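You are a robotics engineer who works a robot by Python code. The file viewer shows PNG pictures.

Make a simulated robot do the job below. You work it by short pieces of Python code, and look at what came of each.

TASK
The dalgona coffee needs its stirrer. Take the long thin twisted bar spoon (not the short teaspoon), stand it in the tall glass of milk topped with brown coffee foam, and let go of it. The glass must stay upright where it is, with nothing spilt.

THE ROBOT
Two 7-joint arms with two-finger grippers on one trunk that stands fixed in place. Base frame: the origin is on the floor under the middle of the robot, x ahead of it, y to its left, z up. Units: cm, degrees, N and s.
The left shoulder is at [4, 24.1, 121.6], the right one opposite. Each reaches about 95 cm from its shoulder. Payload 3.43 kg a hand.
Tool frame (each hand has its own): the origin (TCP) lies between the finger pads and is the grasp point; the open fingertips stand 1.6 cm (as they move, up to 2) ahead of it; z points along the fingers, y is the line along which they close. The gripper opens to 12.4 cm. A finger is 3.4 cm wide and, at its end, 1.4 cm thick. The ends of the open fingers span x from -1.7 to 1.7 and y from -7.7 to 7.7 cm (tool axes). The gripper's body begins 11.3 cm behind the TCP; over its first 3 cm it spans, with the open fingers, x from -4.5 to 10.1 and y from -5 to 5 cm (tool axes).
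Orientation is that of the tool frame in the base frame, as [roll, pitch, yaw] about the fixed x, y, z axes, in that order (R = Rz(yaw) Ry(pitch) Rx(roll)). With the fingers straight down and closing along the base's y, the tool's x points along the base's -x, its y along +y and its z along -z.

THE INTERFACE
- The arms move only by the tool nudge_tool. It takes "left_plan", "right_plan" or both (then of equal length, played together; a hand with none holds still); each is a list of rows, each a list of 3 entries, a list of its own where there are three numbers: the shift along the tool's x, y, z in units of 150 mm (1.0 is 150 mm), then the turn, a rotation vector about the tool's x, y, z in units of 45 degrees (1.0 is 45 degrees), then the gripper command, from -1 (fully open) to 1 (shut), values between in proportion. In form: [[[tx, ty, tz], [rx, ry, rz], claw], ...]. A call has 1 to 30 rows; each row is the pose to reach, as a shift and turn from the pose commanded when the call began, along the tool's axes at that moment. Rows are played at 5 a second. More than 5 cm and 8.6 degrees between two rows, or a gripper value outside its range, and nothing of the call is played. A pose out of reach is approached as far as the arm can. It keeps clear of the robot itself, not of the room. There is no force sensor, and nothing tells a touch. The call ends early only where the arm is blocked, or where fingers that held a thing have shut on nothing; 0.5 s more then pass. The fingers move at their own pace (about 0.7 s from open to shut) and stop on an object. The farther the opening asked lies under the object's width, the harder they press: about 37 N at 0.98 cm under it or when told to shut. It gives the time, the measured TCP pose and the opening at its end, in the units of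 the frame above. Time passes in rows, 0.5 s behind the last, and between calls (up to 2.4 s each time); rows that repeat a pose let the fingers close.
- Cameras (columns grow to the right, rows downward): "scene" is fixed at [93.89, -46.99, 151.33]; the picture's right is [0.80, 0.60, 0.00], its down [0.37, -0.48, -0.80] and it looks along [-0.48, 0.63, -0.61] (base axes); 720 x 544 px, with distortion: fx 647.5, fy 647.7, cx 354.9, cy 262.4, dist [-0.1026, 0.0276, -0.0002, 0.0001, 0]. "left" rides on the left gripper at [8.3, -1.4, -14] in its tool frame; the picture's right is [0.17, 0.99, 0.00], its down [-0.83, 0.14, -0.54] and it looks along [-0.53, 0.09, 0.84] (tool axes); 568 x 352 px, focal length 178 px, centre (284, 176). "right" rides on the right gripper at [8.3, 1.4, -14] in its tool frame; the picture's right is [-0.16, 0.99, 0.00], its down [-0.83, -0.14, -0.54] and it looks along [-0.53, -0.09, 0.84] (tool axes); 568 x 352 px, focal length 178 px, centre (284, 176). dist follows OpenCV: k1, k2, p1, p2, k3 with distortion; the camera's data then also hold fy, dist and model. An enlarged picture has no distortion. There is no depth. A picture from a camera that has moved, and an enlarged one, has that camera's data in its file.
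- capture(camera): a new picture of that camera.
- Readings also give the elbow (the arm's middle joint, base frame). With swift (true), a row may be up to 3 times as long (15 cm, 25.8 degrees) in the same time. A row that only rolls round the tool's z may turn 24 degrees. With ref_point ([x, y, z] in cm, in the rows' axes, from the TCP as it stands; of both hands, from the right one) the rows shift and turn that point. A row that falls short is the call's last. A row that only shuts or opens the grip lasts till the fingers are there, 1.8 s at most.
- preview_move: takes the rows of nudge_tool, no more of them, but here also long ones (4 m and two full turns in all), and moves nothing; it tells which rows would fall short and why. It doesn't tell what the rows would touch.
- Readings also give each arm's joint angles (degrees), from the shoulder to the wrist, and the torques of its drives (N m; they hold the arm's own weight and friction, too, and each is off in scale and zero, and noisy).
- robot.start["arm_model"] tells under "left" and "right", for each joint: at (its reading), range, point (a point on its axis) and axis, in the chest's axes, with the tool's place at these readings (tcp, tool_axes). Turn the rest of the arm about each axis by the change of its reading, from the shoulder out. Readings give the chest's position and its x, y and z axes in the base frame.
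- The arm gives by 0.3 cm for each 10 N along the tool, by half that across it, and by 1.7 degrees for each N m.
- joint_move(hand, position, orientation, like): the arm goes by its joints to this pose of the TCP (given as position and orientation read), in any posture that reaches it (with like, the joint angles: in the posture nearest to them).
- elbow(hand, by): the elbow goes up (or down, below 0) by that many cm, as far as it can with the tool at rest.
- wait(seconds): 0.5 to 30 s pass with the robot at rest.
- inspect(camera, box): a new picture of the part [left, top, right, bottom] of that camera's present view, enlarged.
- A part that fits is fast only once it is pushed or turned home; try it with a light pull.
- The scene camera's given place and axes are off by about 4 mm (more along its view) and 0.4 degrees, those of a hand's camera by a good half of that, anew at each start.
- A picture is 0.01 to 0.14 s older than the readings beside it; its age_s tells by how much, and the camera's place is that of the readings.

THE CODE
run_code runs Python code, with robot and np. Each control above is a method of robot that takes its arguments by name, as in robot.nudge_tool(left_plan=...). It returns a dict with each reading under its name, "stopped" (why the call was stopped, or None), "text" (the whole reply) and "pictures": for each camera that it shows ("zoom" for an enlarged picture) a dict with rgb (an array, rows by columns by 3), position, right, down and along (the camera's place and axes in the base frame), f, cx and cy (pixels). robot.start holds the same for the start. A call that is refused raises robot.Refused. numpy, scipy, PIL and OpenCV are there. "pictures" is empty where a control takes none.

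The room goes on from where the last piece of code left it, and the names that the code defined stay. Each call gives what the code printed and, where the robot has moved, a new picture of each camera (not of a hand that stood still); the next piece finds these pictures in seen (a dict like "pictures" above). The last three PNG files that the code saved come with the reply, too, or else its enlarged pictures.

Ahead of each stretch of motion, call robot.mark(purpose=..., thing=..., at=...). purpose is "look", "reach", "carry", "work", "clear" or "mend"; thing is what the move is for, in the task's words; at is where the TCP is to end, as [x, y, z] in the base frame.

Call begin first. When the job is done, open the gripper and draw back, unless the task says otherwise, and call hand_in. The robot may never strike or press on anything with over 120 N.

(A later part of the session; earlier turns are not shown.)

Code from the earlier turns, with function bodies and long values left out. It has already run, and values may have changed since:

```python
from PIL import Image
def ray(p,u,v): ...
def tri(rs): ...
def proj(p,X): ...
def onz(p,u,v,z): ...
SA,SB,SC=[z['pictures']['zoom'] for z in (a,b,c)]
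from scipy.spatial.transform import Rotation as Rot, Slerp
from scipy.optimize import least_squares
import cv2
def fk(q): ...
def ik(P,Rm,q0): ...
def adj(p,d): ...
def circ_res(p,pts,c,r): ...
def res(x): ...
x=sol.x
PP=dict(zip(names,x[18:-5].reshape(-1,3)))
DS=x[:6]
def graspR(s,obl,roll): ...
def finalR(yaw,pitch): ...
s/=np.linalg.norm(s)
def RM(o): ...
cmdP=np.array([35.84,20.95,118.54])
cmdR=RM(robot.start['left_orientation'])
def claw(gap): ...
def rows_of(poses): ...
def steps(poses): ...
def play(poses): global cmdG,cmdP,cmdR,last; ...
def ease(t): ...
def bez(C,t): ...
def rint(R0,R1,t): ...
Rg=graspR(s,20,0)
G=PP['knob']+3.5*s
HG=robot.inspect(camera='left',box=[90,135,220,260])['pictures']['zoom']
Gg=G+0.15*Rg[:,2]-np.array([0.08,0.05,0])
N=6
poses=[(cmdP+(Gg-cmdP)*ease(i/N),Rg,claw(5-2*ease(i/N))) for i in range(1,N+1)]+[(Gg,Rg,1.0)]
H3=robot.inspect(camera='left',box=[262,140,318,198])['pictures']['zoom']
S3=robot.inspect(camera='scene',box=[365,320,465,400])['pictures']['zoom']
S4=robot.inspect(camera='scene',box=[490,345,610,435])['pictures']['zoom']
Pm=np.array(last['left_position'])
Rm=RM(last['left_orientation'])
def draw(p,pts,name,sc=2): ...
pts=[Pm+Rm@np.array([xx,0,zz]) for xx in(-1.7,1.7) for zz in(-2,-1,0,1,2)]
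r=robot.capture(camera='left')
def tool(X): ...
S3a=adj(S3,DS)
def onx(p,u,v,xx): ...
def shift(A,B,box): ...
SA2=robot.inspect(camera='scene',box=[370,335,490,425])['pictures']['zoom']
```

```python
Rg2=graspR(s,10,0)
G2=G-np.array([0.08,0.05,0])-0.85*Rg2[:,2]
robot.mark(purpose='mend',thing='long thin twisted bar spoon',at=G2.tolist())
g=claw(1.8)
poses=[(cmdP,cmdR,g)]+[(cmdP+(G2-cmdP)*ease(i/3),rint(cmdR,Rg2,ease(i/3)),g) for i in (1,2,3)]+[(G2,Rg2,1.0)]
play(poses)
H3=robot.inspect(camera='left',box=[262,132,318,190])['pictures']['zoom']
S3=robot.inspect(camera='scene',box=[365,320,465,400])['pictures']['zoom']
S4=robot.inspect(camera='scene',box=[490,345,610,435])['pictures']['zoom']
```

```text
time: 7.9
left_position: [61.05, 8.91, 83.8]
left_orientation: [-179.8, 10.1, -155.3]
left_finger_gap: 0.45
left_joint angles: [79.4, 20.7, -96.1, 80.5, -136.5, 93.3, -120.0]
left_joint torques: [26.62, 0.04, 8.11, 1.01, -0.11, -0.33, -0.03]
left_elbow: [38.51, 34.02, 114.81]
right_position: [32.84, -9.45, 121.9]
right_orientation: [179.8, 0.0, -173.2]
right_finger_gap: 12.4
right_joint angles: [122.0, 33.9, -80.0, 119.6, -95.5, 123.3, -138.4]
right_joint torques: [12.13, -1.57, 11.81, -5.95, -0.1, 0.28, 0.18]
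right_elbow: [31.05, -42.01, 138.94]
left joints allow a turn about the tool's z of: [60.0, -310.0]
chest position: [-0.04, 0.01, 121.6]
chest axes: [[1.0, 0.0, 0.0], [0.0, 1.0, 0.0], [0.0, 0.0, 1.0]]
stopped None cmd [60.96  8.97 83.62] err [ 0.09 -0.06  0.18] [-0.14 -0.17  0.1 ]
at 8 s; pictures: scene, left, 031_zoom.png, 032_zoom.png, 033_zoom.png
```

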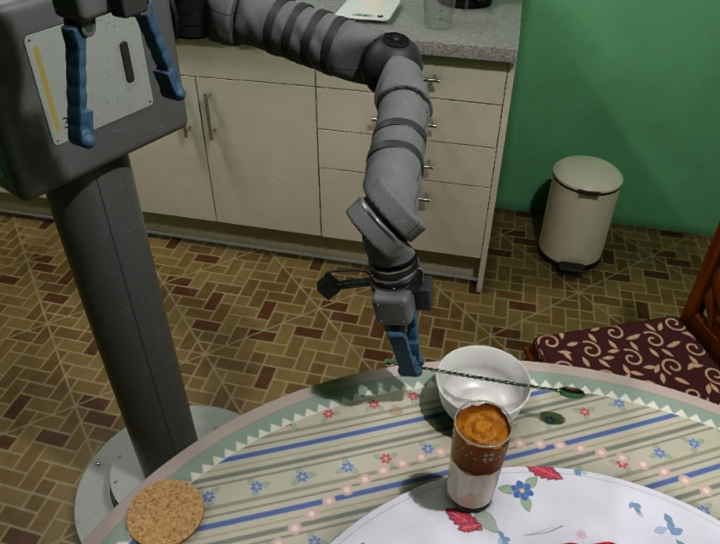

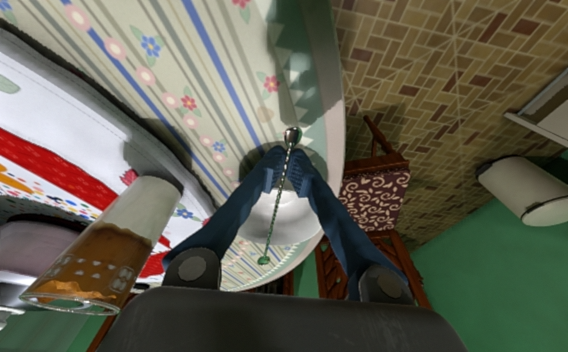

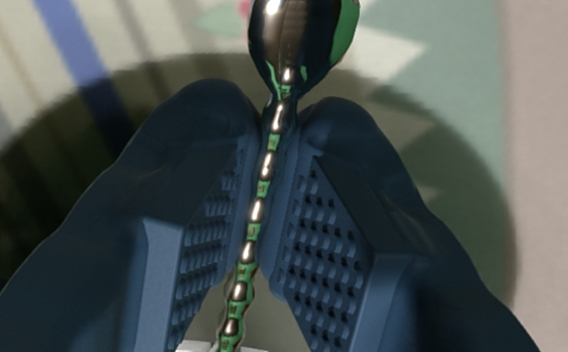

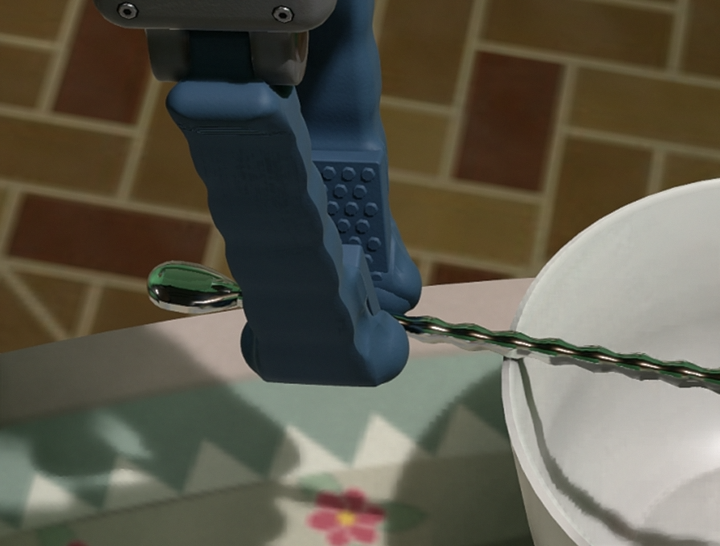

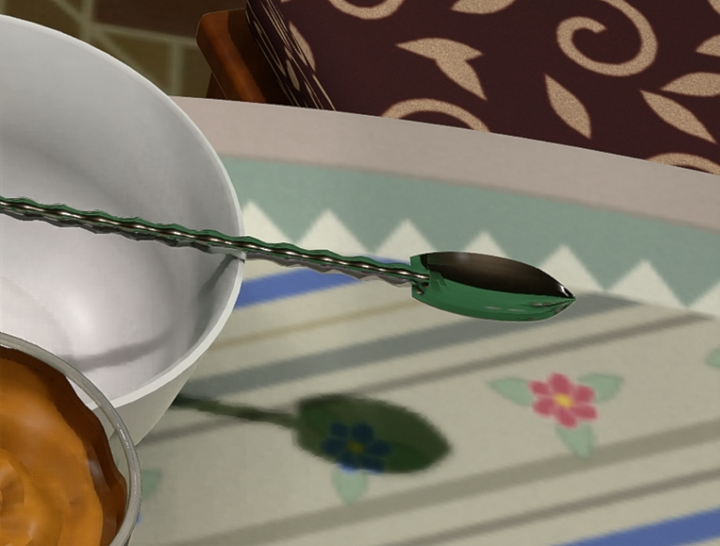

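```python
Pm=np.array(last['left_position']);Rm=RM(last['left_orientation'])
tipT=tool(PP['tip']+np.array([0.06,-0.13,0]));knobT=tool(PP['knob']);print(tipT,knobT)
HT0=robot.inspect(camera='left',box=[234,225,294,285])['pictures']['zoom']
Rf=finalR(-50,10);glass=np.array([77.23,-1.52,92.79])
robot.mark(purpose='carry',thing='long thin twisted bar spoon',at=(np.array([glass[0],glass[1],80.0])-Rf@tipT).tolist())
poses=[(cmdP+np.array([0,0,4.0])*ease(i/4),cmdR,1.0) for i in range(1,5)]
play(poses)
HT1=robot.inspect(camera='left',box=[234,225,294,285])['pictures']['zoom']
S2=robot.inspect(camera='scene',box=[350,280,610,430])['pictures']['zoom']
Pm=np.array(last['left_position']);Rm=RM(last['left_orientation'])
print(proj(adj(S2,DS),[Pm+Rm@tipT,Pm+Rm@knobT]))
```

```text
[-24.27  -0.08   5.26] [3.44 0.11 0.42]
time: 9.2
left_position: [60.94, 8.88, 87.75]
left_orientation: [-179.8, 10.1, -155.3]
left_finger_gap: 0.45
left_joint angles: [83.5, 21.6, -95.9, 83.0, -134.5, 96.4, -120.9]
left_joint torques: [27.68, 0.62, 8.35, 0.49, -0.11, -0.24, -0.09]
left_elbow: [38.61, 34.77, 117.32]
right_position: [32.84, -9.45, 121.9]
right_orientation: [179.8, 0.0, -173.2]
right_finger_gap: 12.4
right_joint angles: [122.0, 33.9, -80.0, 119.6, -95.5, 123.4, -138.4]
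right_joint torques: [12.18, -1.76, 11.71, -5.9, -0.09, 0.27, 0.19]
right_elbow: [31.05, -42.01, 138.94]
left joints allow a turn about the tool's z of: [60.0, -310.0]
chest position: [-0.04, 0.01, 121.6]
chest axes: [[1.0, 0.0, 0.0], [0.0, 1.0, 0.0], [0.0, 0.0, 1.0]]
stopped None cmd [60.96  8.97 87.62] err [-0.02 -0.09  0.13] [-0.14 -0.17  0.1 ]
[[667.23 325.87]
 [104.12 235.74]]
at 9 s; pictures: scene, left, 035_zoom.png, 037_zoom.png, 038_zoom.png
```

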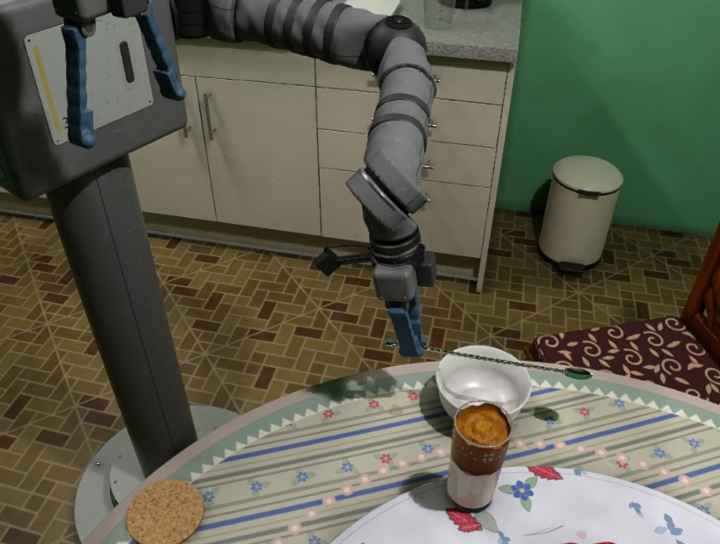

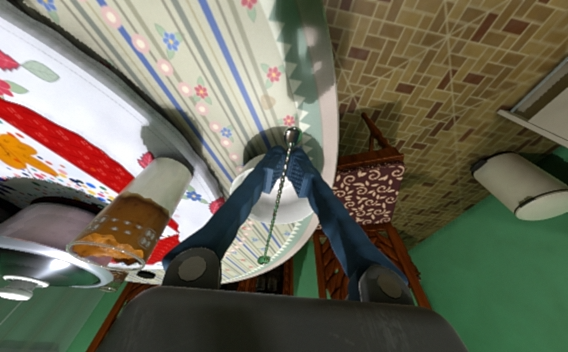

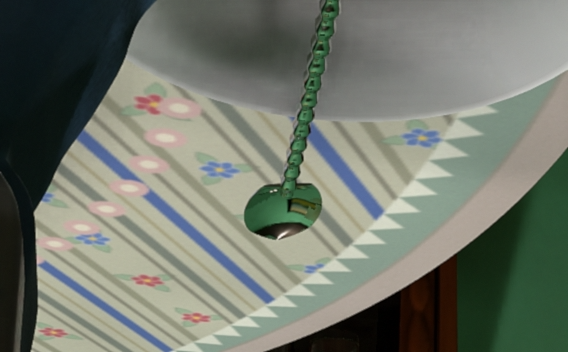

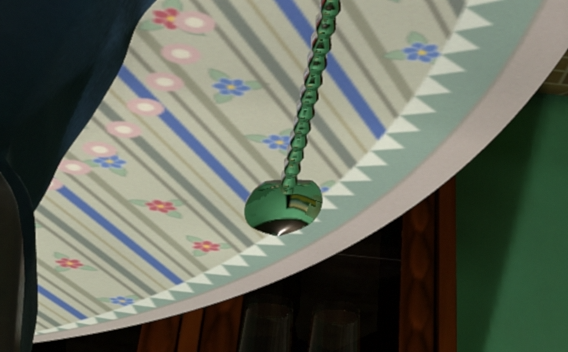

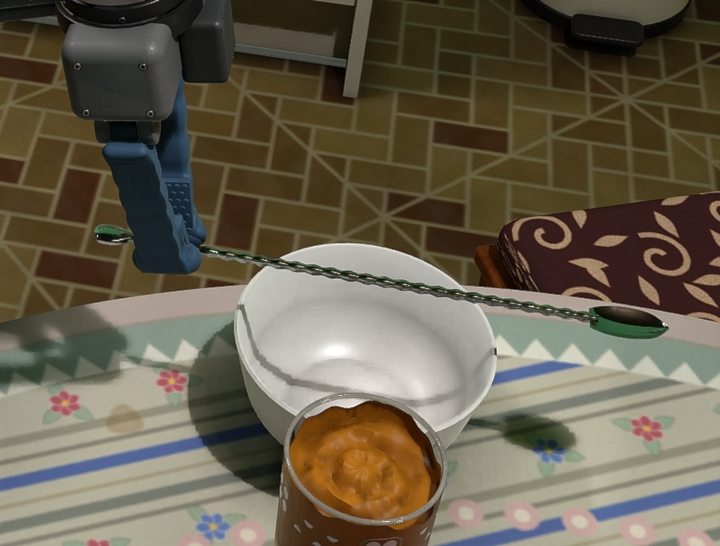

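```python
HG2=robot.inspect(camera='left',box=[55,150,205,280])['pictures']['zoom']
th=np.linspace(0,2*np.pi,24,endpoint=False)
def ring(c,r): return list(np.array(c)+r*np.c_[np.cos(th),np.sin(th),0*th])
gp=ring(glass,3.29)+ring([glass[0],glass[1],78.6],3.0)
draw(HG2,gp,'a.png');draw(HG,gp,'b.png');draw(adj(SC,DS),gp,'c.png')
tipT=np.array([-24.25,-0.08,5.33])
ax=(tipT-knobT);ax/=np.linalg.norm(ax)
Rf=finalR(-50,10)
Rf=Rot.align_vectors([[0,0,-1]],[Rf@ax])[0].as_matrix()@Rf
tipH=glass+[0,0,3.0]
tip0=cmdP+cmdR@tipT
N=26
poses=[]
for i in range(1,N+1):
    t=ease(i/N);R=rint(cmdR,Rf,t)
    tp=bez([tip0,tip0+[-2,-3,12],tipH+[0,4,3],tipH],t)
    poses.append((tp-R@tipT,R,1.0))
print(steps(poses))
q=np.array(last['left_joint angles'])
for P,R,_ in poses[1::2]:
    q,e=ik(P,R,q);print(P,P+R@tipT,q.round(),round(e,2),fk(q)[2][5])
Pend=poses[-1][0]-[0,0,16]
print(robot.preview_move(left_plan=rows_of(poses+[(Pend,Rf,1.0)]))['text'])
```

```text
(np.float64(3.2325440087078188), np.float64(7.456196295715518))
[61.12  8.31 88.67] [83.45 19.05 87.18] [  84.   21.  -95.   82. -133.   97. -120.] 0.0 [ 57.45   7.16 112.87]
[61.6   6.5  91.55] [83.15 18.51 88.73] [  85.   21.  -91.   81. -130.   97. -119.] 0.0 [ 58.4    7.07 115.83]
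[62.49  3.82 95.81] [82.63 17.46 90.82] [  86.   20.  -86.   78. -126.   98. -116.] 0.0 [ 59.78   7.08 119.94]
[ 63.86   0.7  100.93] [81.92 15.78 93.  ] [  87.   18.  -80.   73. -122.   98. -111.] 0.0 [ 61.36   7.34 124.37]
[ 65.67  -2.34 106.31] [81.05 13.47 94.92] [  87.   16.  -73.   68. -118.   96. -104.] 0.0 [ 62.86   8.02 128.34]
[ 67.81  -4.74 111.38] [80.11 10.7  96.33] [  87.   14.  -65.   64. -115.   92.  -95.] 0.0 [ 64.     9.16 131.2 ]
[ 70.05  -6.12 115.61] [79.19  7.73 97.14] [  85.   13.  -58.   62. -114.   86.  -84.] 0.0 [ 64.57  10.68 132.58]
[ 72.14  -6.33 118.65] [78.4   4.88 97.4 ] [  82.   13.  -52.   64. -115.   79.  -72.] 0.0 [ 64.52  12.42 132.45]
[ 73.89  -5.52 120.42] [77.81  2.44 97.23] [  77.   14.  -46.   68. -117.   71.  -60.] 0.0 [ 63.94  14.14 131.12]
[ 75.18  -4.06 121.09] [77.45  0.59 96.81] [  72.   15.  -41.   72. -120.   65.  -48.] 0.0 [ 63.04  15.65 129.11]
[ 76.03  -2.45 121.05] [77.28 -0.64 96.32] [  67.   16.  -37.   76. -124.   59.  -39.] 0.0 [ 62.12  16.81 127.04]
[ 76.5   -1.18 120.76] [77.23 -1.31 95.94] [  64.   16.  -35.   79. -127.   56.  -32.] 0.0 [ 61.43  17.55 125.48]
[ 76.65  -0.68 120.6 ] [77.23 -1.52 95.79] [  63.   16.  -34.   80. -128.   55.  -30.] 0.0 [ 61.17  17.82 124.88]
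every row is in reach
at 9 s; pictures: scene, a.png, b.png, c.png
```

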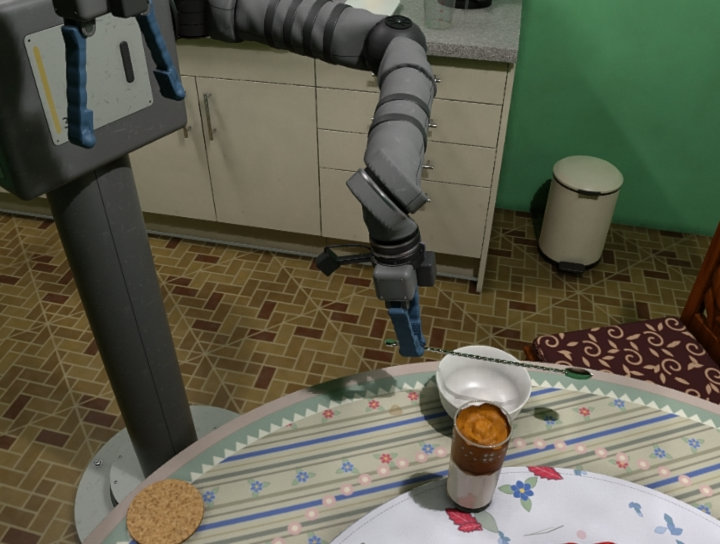

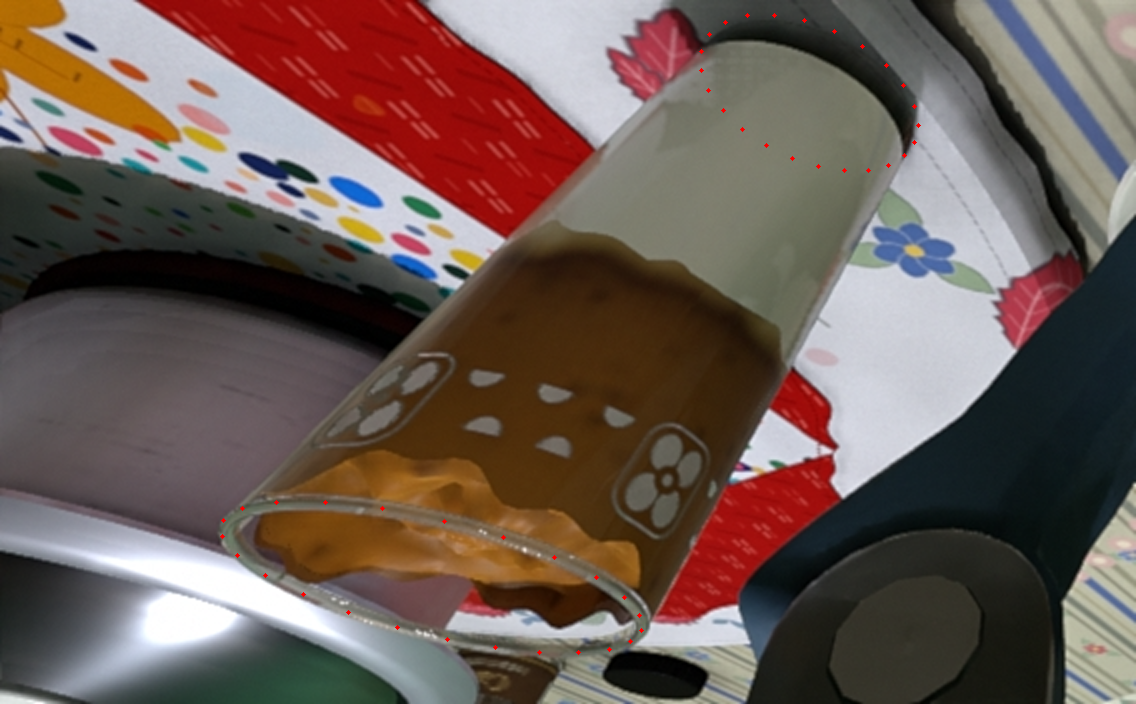

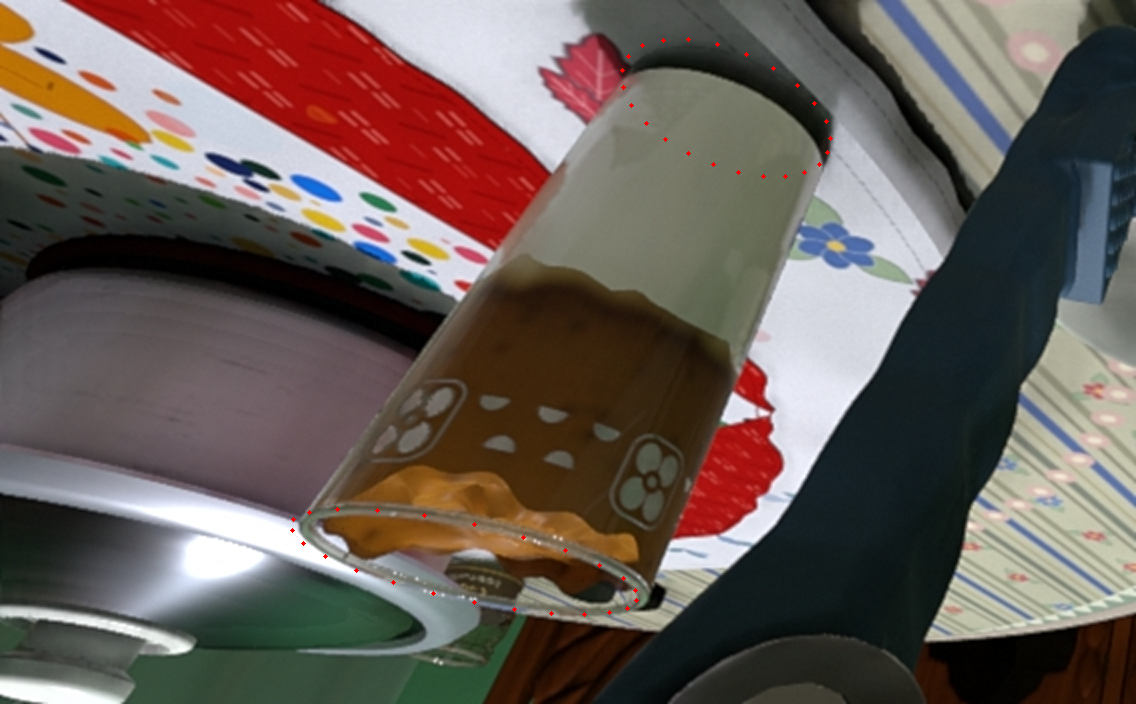

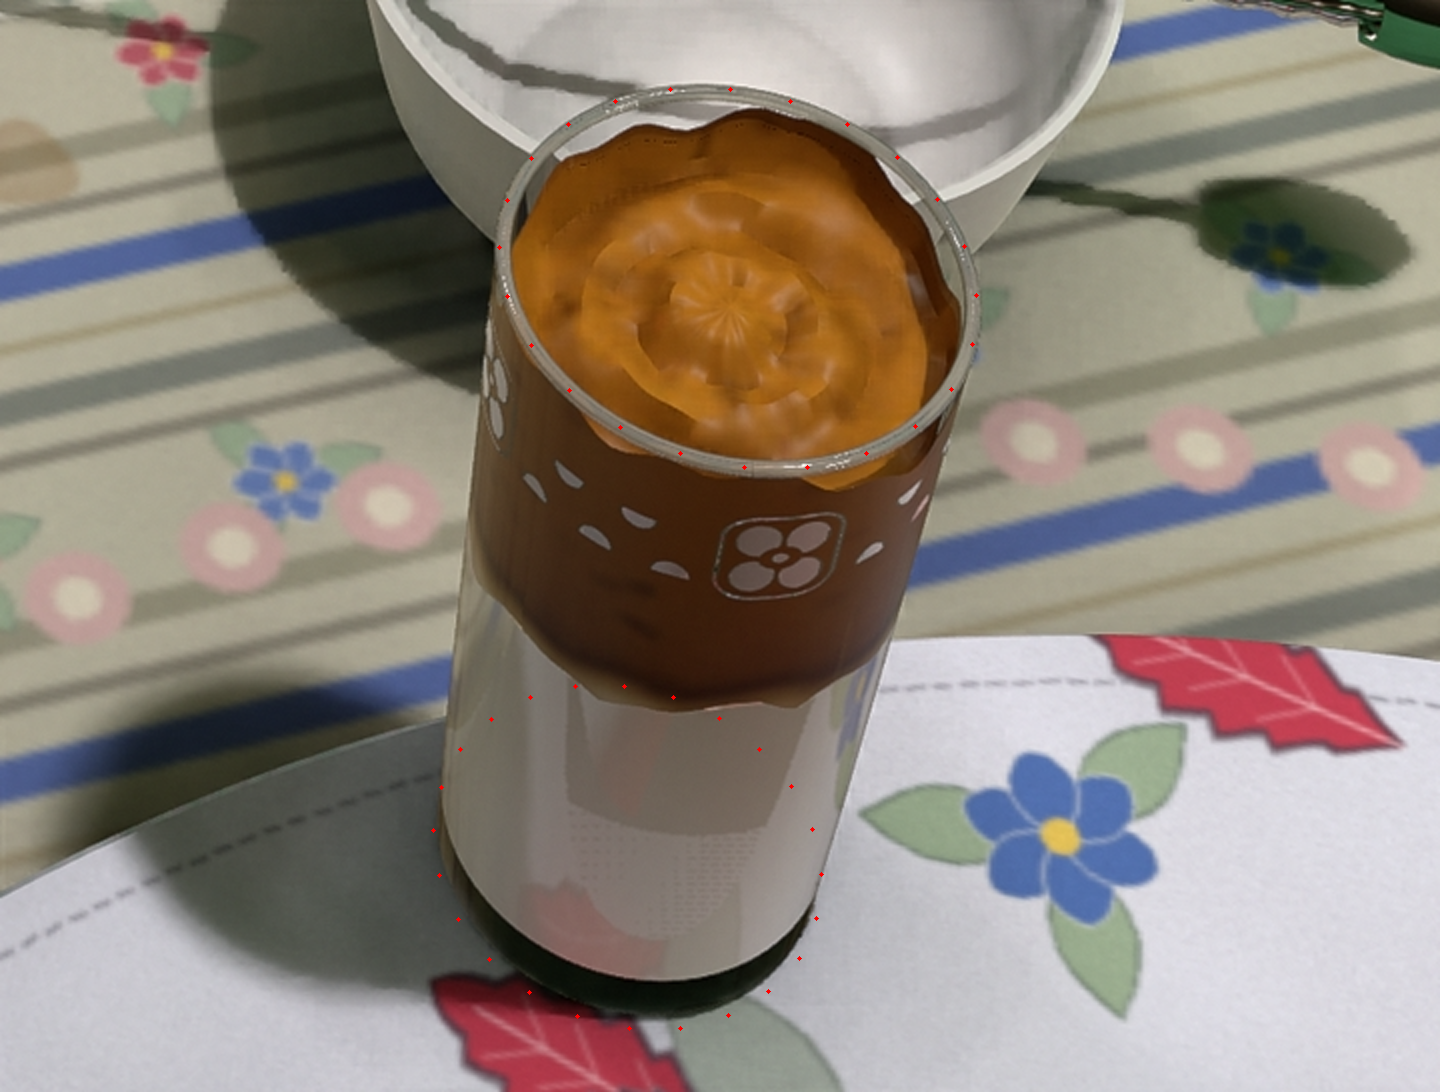

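```python
glass=np.array([77.22,-1.47,92.78]);tipH=glass+[0,0,2.5]
Pend=tipH-Rf@tipT
N=25
poses=[(bez([cmdP,cmdP+[2,-2,20],Pend+[-4,0,3],Pend],ease(i/N)),rint(cmdR,Rf,ease(i/N)),1.0) for i in range(1,N+1)]
print(steps(poses))
tips=np.array([P+R@tipT for P,R,_ in poses])
clear=np.hypot(np.maximum(np.linalg.norm(tips[:,:2]-glass[:2],axis=1)-3.4,0),np.maximum(tips[:,2]-glass[2],0))
print(tips[::2],clear.min(),tips[:,2].min())
pv=robot.preview_move(left_plan=rows_of(poses));print(pv['text'])
if clear.min()>2.3 and tips[:,2].min()>86 and 'every row is in reach' in pv['text']:
    play(poses)
    Pm=np.array(last['left_position']);Rm=RM(last['left_orientation'])
    HT2=robot.inspect(camera='left',box=[234,225,294,285])['pictures']['zoom']
    S5=robot.inspect(camera='scene',box=[420,350,560,460])['pictures']['zoom']
    R5=robot.inspect(camera='right',box=[278,200,348,270])['pictures']['zoom']
    for p in(HT2,adj(S5,DS),adj(R5,x[12:18])):print(proj(p,[Pm+Rm@tipT,glass]))
```

```text
(np.float64(2.898974235082706), np.float64(7.765625259105491))
[[83.51 19.32 86.74]
 [83.2  20.09 87.85]
 [82.6  21.16 89.68]
 [81.75 21.92 91.72]
 [80.7  21.75 93.56]
 [79.57 20.26 94.96]
 [78.51 17.38 95.84]
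 [77.69 13.43 96.25]
 [77.19  9.02 96.29]
 [77.01  4.84 96.08]
 [77.05  1.47 95.74]
 [77.16 -0.7  95.42]
 [77.22 -1.47 95.28]] 2.5 86.73730017932625
every row is in reach
time: 14.6
left_position: [76.63, -0.62, 120.02]
left_orientation: [177.0, -80.3, -47.0]
left_finger_gap: 0.45
left_joint angles: [62.7, 17.6, -36.2, 80.4, -126.1, 52.4, -28.3]
left_joint torques: [28.49, -0.39, 5.76, 5.04, 0.37, -1.11, -0.09]
left_elbow: [36.8, 33.62, 107.66]
right_position: [32.84, -9.45, 121.9]
right_orientation: [179.8, 0.0, -173.2]
right_finger_gap: 12.4
right_joint angles: [122.0, 33.9, -80.0, 119.6, -95.5, 123.3, -138.4]
right_joint torques: [12.08, -1.73, 11.77, -5.69, -0.09, 0.25, 0.14]
right_elbow: [31.05, -42.01, 138.94]
left joints allow a turn about the tool's z of: [160.0, -230.0]
chest position: [-0.04, 0.01, 121.6]
chest axes: [[1.0, 0.0, 0.0], [0.0, 1.0, 0.0], [0.0, 0.0, 1.0]]
stopped None cmd [ 76.64  -0.63 120.09] err [-0.01  0.01 -0.07] [-0.35 -0.15  0.05]
[[270.1  232.95]
 [261.86 265.74]]
[[338.19 291.67]
 [325.8  355.05]]
[[275.77 201.4 ]
 [273.26 172.43]]
at 15 s; pictures: scene, left, 045_zoom.png, 046_zoom.png, 047_zoom.png
```

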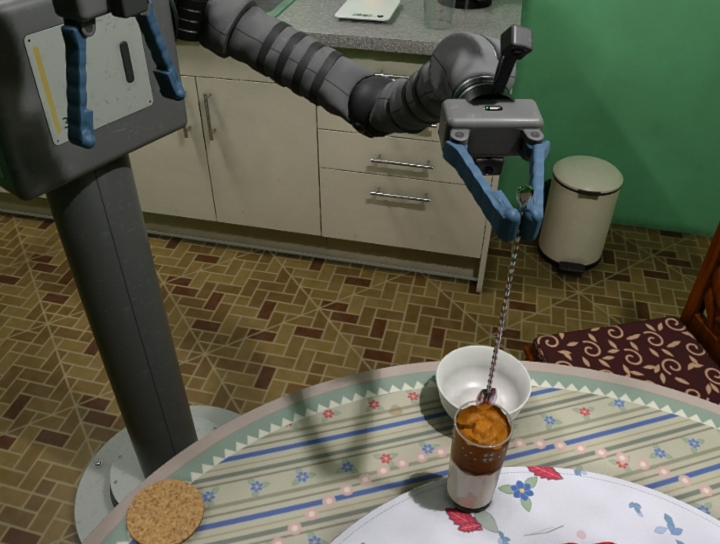

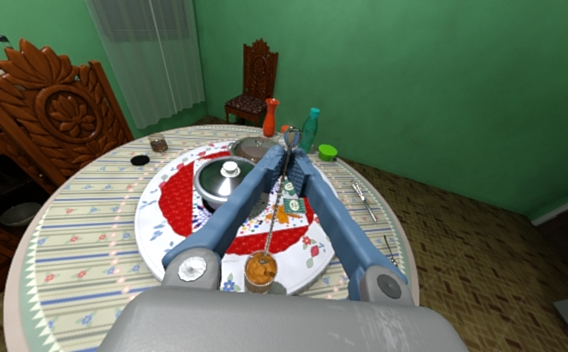

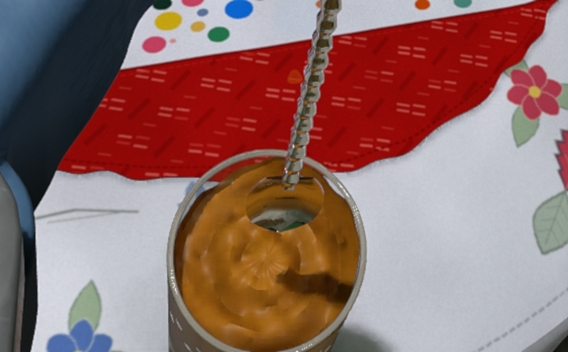

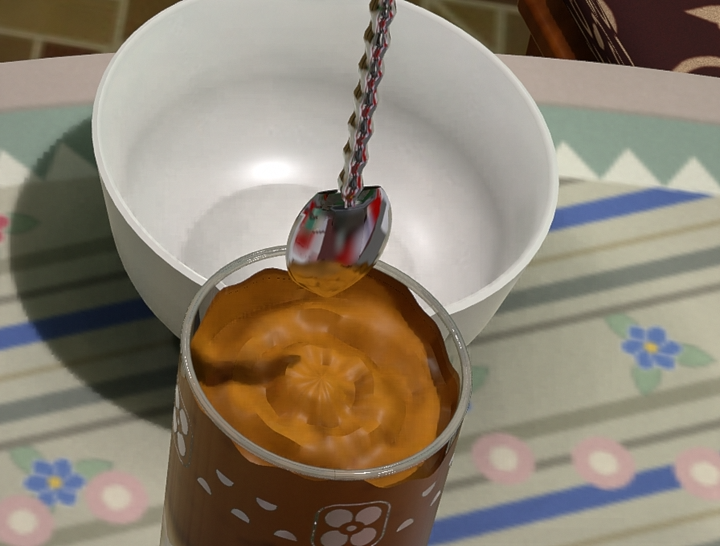

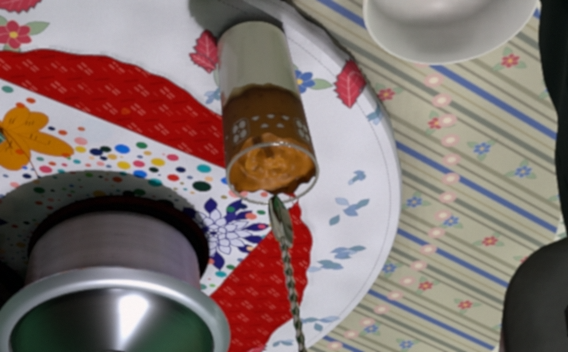

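```python
S5a=adj(S5,DS);R5a=adj(R5,x[12:18])
T,e=tri([ray(S5a,325,297),ray(HT2,279,233),ray(R5a,274,196)]);print('tip',T,e,tool(T))
T2,e=tri([ray(S5a,325,297),ray(R5a,274,196)]);print('tip',T2,e,tool(T2))
Nk,e=tri([ray(S5a,349,200),ray(HT2,290,186),ray(R5a,286,250)]);print('neck',Nk,e,tool(Nk))
mb_s=np.array([(462,875),(500,922),(570,965),(655,981),(730,968),(790,928)])/2
mb_h=np.array([(715,45),(760,41),(820,58),(870,95),(898,130)])/2
mb_h2=np.array([(640,72),(680,68),(740,84),(790,115),(815,143)])/2
def rr(v):
    c=np.array([77.23,-1.52,v[0]])
    return np.r_[circ_res(adj(SC,DS),mb_s,c,v[1])/0.0006,circ_res(HG2,mb_h,c,v[1])/0.003,circ_res(HG,mb_h2,c,v[1])/0.003]
r=least_squares(rr,[79.8,2.7]);print('milk bottom',r.x,r.fun)
S6=robot.inspect(camera='scene',box=[460,170,580,280])['pictures']['zoom']
H6=robot.inspect(camera='left',box=[262,120,322,180])['pictures']['zoom']
print(proj(adj(S6,DS),Pm+Rm@knobT),proj(H6,Pm+Rm@knobT))
```

```text
tip [77.06 -1.78 95.02] [0.01, 0.11, 0.1] [-24.45   0.2    5.35]
tip [77.03 -1.71 94.95] [0.0, 0.0] [-24.53   0.17   5.29]
neck [77.21 -1.72 98.82] [0.3, 0.16, 0.37] [-20.69   0.08   4.77]
milk bottom [79.63  2.89] [ 1.71  1.12 -0.04 -1.17 -1.24 -0.52 -0.17 -0.11 -0.01 -0.78  0.56 -1.01
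 -0.23  0.24  0.7   1.64]
[398.28  98.82] [276.89  81.63]
at 15 s; pictures: 049_zoom.png, 050_zoom.png
```

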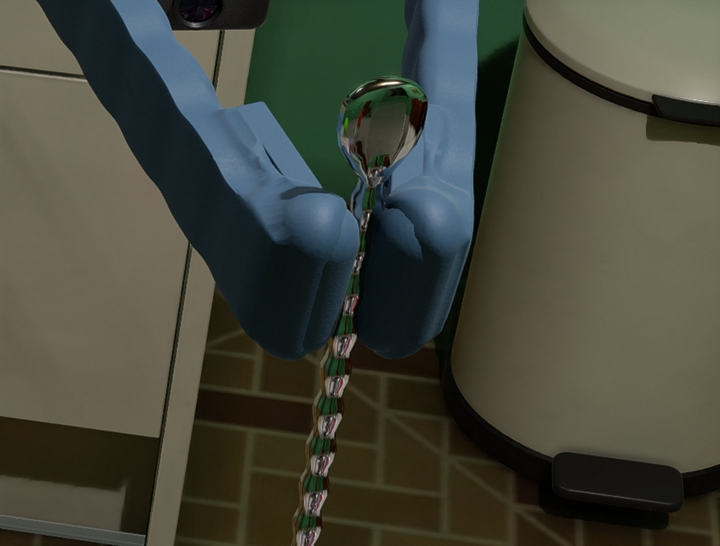

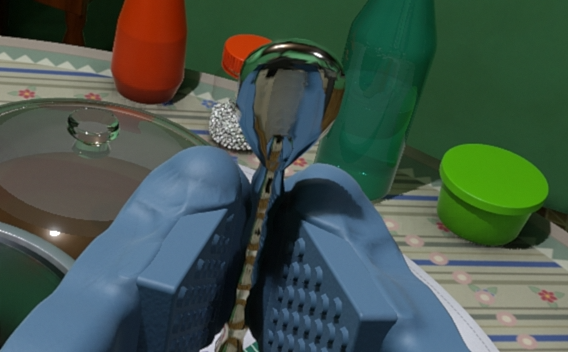

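```python
tipT=np.array([-24.48,0.18,5.35])
glass=np.array([77.23,-1.55,92.78])
h=np.array([np.cos(np.radians(-50)),np.sin(np.radians(-50)),0]);up=np.array([0,0,1.])
lean_ax=np.cross(up,h)
t0=cmdP+cmdR@tipT
corr=(Pm+Rm@tipT)-t0
t1=np.array([glass[0],glass[1],79.9])-1.2*h-corr
N=16;poses=[]
for i in range(1,N+1):
    t=ease(i/N);R=Rot.from_rotvec(lean_ax*np.radians(15.5)*t**1.5).as_matrix()@cmdR
    tp=t0+(t1-t0)*t
    poses.append((tp-R@tipT,R,1.0))
    d=-R@ax;X=tp+corr+d*(glass[2]-tp[2])/d[2]
    if i%3==1:print(tp+corr,np.linalg.norm(X[:2]-glass[:2]).round(2))
print(steps(poses))
pv=robot.preview_move(left_plan=rows_of(poses));print(pv['text'])
if 'every row is in reach' in pv['text']:
    robot.mark(purpose='carry',thing='long thin twisted bar spoon',at=poses[-1][0].tolist())
    play(poses)
    Pm=np.array(last['left_position']);Rm=RM(last['left_orientation'])
    print('tip',Pm+Rm@tipT)
    HT3=robot.inspect(camera='left',box=[224,215,314,295])['pictures']['zoom']
    S7=robot.inspect(camera='scene',box=[400,390,560,520])['pictures']['zoom']
    R7=robot.inspect(camera='right',box=[278,200,348,270])['pictures']['zoom']
    print('glass shift',shift(SC,S7,(340,245,440,310)),'platter',shift(SC,S7,(450,360,600,500)))
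```

```text
[77.06 -1.75 94.82] 0.26
[76.97 -1.59 92.63] 0.26
[76.82 -1.3  88.85] 0.24
[76.65 -0.99 84.68] 0.45
[76.51 -0.74 81.29] 1.64
[76.46 -0.63 79.9 ] 2.36
(np.float64(1.5685746422920193), np.float64(1.6777604158217534))
every row is in reach
time: 18.2
left_position: [80.42, -4.57, 104.31]
left_orientation: [179.3, -64.4, -49.3]
left_finger_gap: 0.45
left_joint angles: [63.7, 9.7, -44.9, 60.2, -126.4, 53.0, -36.9]
left_joint torques: [29.96, -1.29, 5.4, 5.72, 0.23, -0.92, -0.06]
left_elbow: [37.82, 28.11, 107.45]
right_position: [32.84, -9.45, 121.9]
right_orientation: [179.8, 0.0, -173.2]
right_finger_gap: 12.4
right_joint angles: [122.0, 33.9, -80.0, 119.6, -95.5, 123.4, -138.4]
right_joint torques: [11.85, -1.02, 11.7, -5.96, -0.05, 0.22, 0.16]
right_elbow: [31.05, -42.01, 138.94]
left joints allow a turn about the tool's z of: [140.0, -230.0]
chest position: [-0.04, 0.01, 121.6]
chest axes: [[1.0, 0.0, 0.0], [0.0, 1.0, 0.0], [0.0, 0.0, 1.0]]
stopped None cmd [ 80.35  -4.66 104.35] err [ 0.07  0.09 -0.04] [ 0.08 -0.03 -0.04]
tip [76.48 -0.37 79.92]
glass shift (0.9994255495506001, array([ 0.02, -0.02], dtype=float32)) platter (0.989369984447479, array([0.16, 0.01], dtype=float32))
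at 18 s; pictures: scene, left, 053_zoom.png, 054_zoom.png, 055_zoom.png
```

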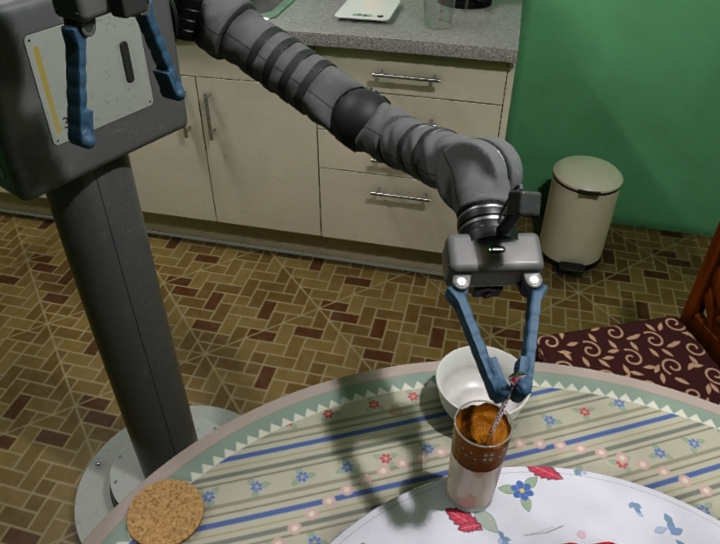

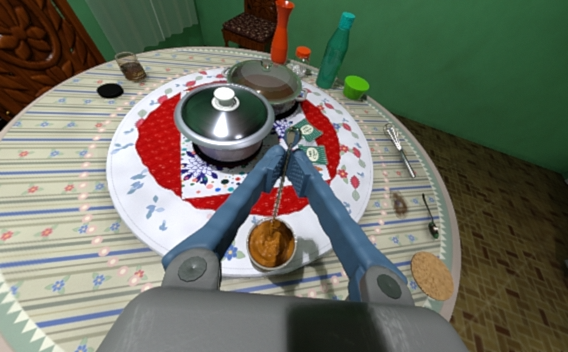

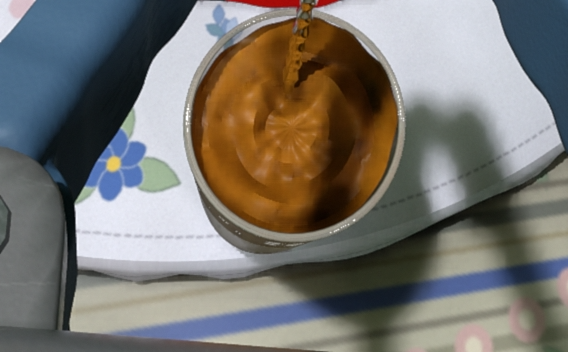

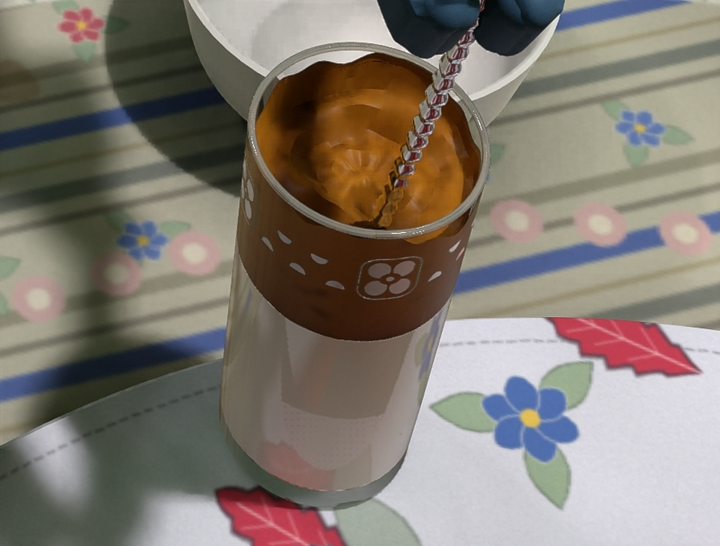

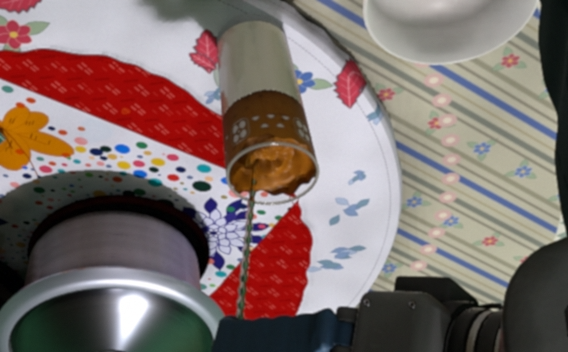

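```python
Pb=cmdP-16*cmdR[:,2]+np.array([0,0,2.0])
robot.mark(purpose='clear',thing='long thin twisted bar spoon',at=Pb.tolist())
N=8
poses=[(cmdP,cmdR,claw(6))]+[(cmdP+(Pb-cmdP)*ease(i/N),cmdR,claw(6+6.4*ease(i/4))) for i in range(1,N+1)]
play(poses)
S8=robot.inspect(camera='scene',box=[400,390,560,520])['pictures']['zoom']
print('glass shift',shift(SC,S8,(340,245,440,310)),'platter',shift(SC,S8,(450,360,600,500)))
S9=robot.inspect(camera='scene',box=[380,330,620,530])['pictures']['zoom']
H9=robot.inspect(camera='left',box=[214,110,344,250])['pictures']['zoom']
R9=robot.inspect(camera='right',box=[260,180,370,300])['pictures']['zoom']
```

```text
time: 21.3
left_position: [71.19, 6.55, 113.33]
left_orientation: [178.9, -64.6, -48.8]
left_finger_gap: 12.43
left_joint angles: [61.0, 31.0, -40.9, 92.4, -127.7, 66.6, -25.2]
left_joint torques: [25.24, 2.32, 7.47, 3.9, 0.23, -0.96, -0.11]
left_elbow: [33.23, 41.11, 107.87]
right_position: [32.84, -9.45, 121.9]
right_orientation: [179.8, 0.0, -173.2]
right_finger_gap: 12.4
right_joint angles: [121.9, 34.0, -80.0, 119.6, -95.5, 123.3, -138.4]
right_joint torques: [12.54, -1.98, 11.6, -5.83, -0.13, 0.34, 0.22]
right_elbow: [30.83, -41.92, 138.96]
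left joints allow a turn about the tool's z of: [160.0, -220.0]
chest position: [-0.04, 0.01, 121.6]
chest axes: [[1.0, 0.0, 0.0], [0.0, 1.0, 0.0], [0.0, 0.0, 1.0]]
stopped None cmd [ 71.09   6.41 113.25] err [0.1  0.14 0.08] [-0.18 -0.03  0.1 ]
glass shift (0.9989795779871057, array([-0.  ,  0.01], dtype=float32)) platter (0.9882215943131633, array([0.13, 0.03], dtype=float32))
at 21 s; pictures: scene, left, 059_zoom.png, 060_zoom.png, 061_zoom.png
```

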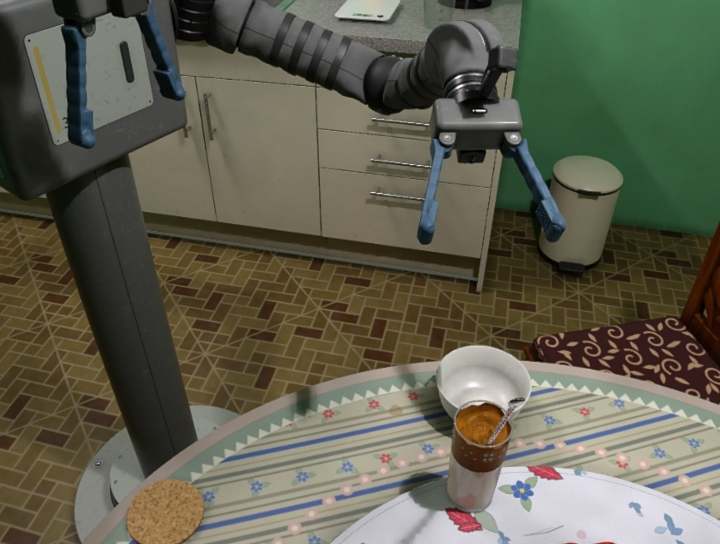

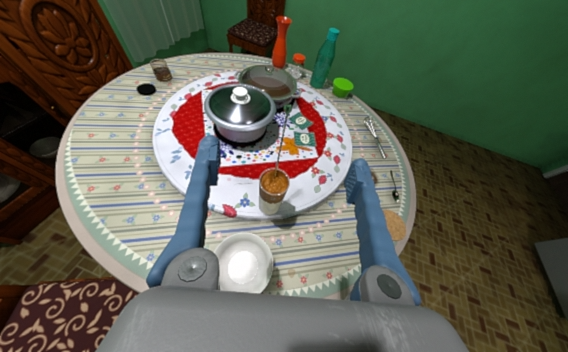

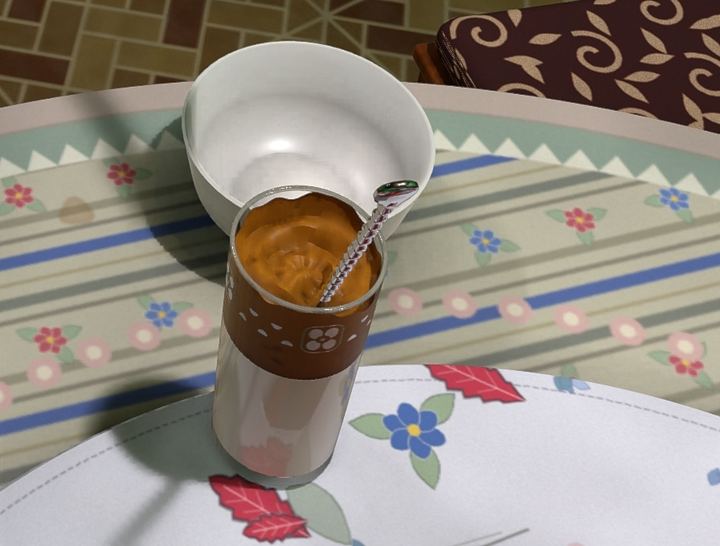

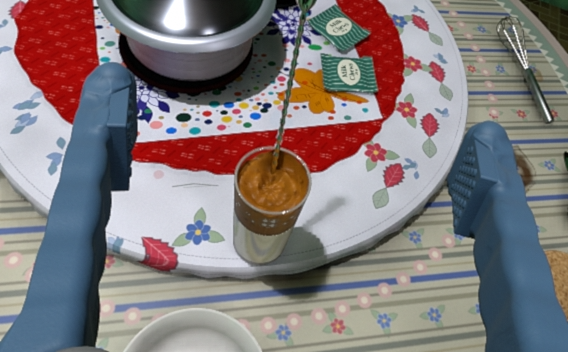

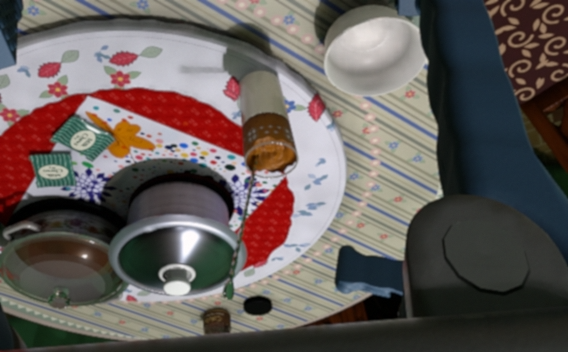

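```python
K,e=tri([ray(adj(S9,DS),396,193),ray(adj(R9,x[12:18]),229,291)]);print('knob',K,e)
dirh=(K-glass)[:2];dirh/=np.linalg.norm(dirh);C=glass+np.r_[2.9*dirh,0]
d=(C-K)/np.linalg.norm(C-K);print('lean',np.degrees(np.arccos(-d[2])),'tip',K+28.2*d)
S10=robot.inspect(camera='scene',box=[380,330,620,530])['pictures']['zoom']
print('spoon shift',shift(S9,S10,(365,172,428,225)))
SA3=robot.inspect(camera='scene',box=[370,335,490,425])['pictures']['zoom']
print('bowl shift',shift(SA,SA3,(400,55,700,150)))
```

```text
knob [ 82.25  -7.69 105.81] [0.11, 0.11]
lean 21.11339894432757 tip [75.82  0.17 79.5 ]
spoon shift (0.999966251140726, array([-0.01,  0.  ], dtype=float32))
bowl shift (0.9998887217541697, array([ 0.04, -0.02], dtype=float32))
at 21 s; pictures: 063_zoom.png, 064_zoom.png
```

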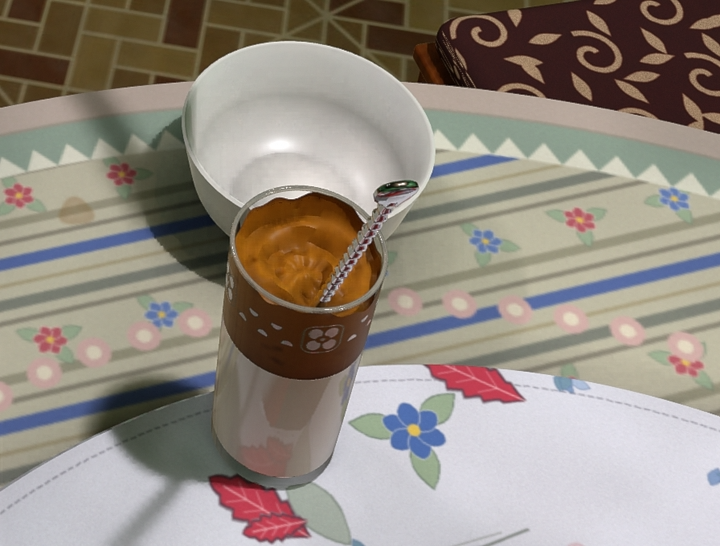

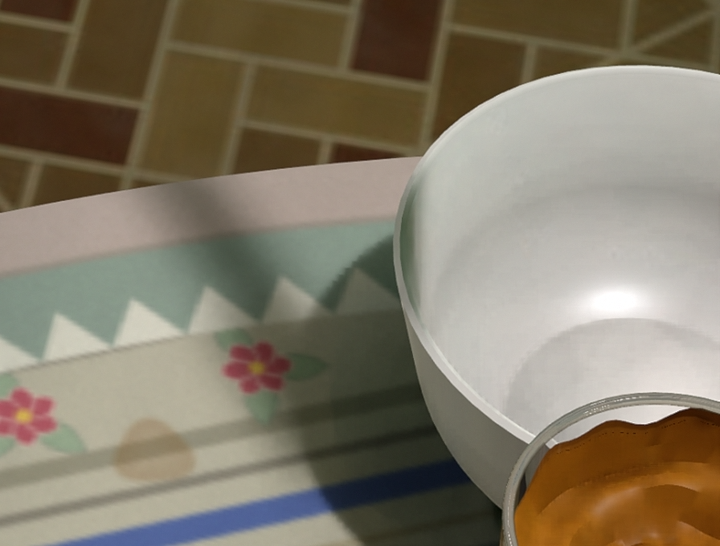

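Request:
hand_in()

```text
Handed in.
```

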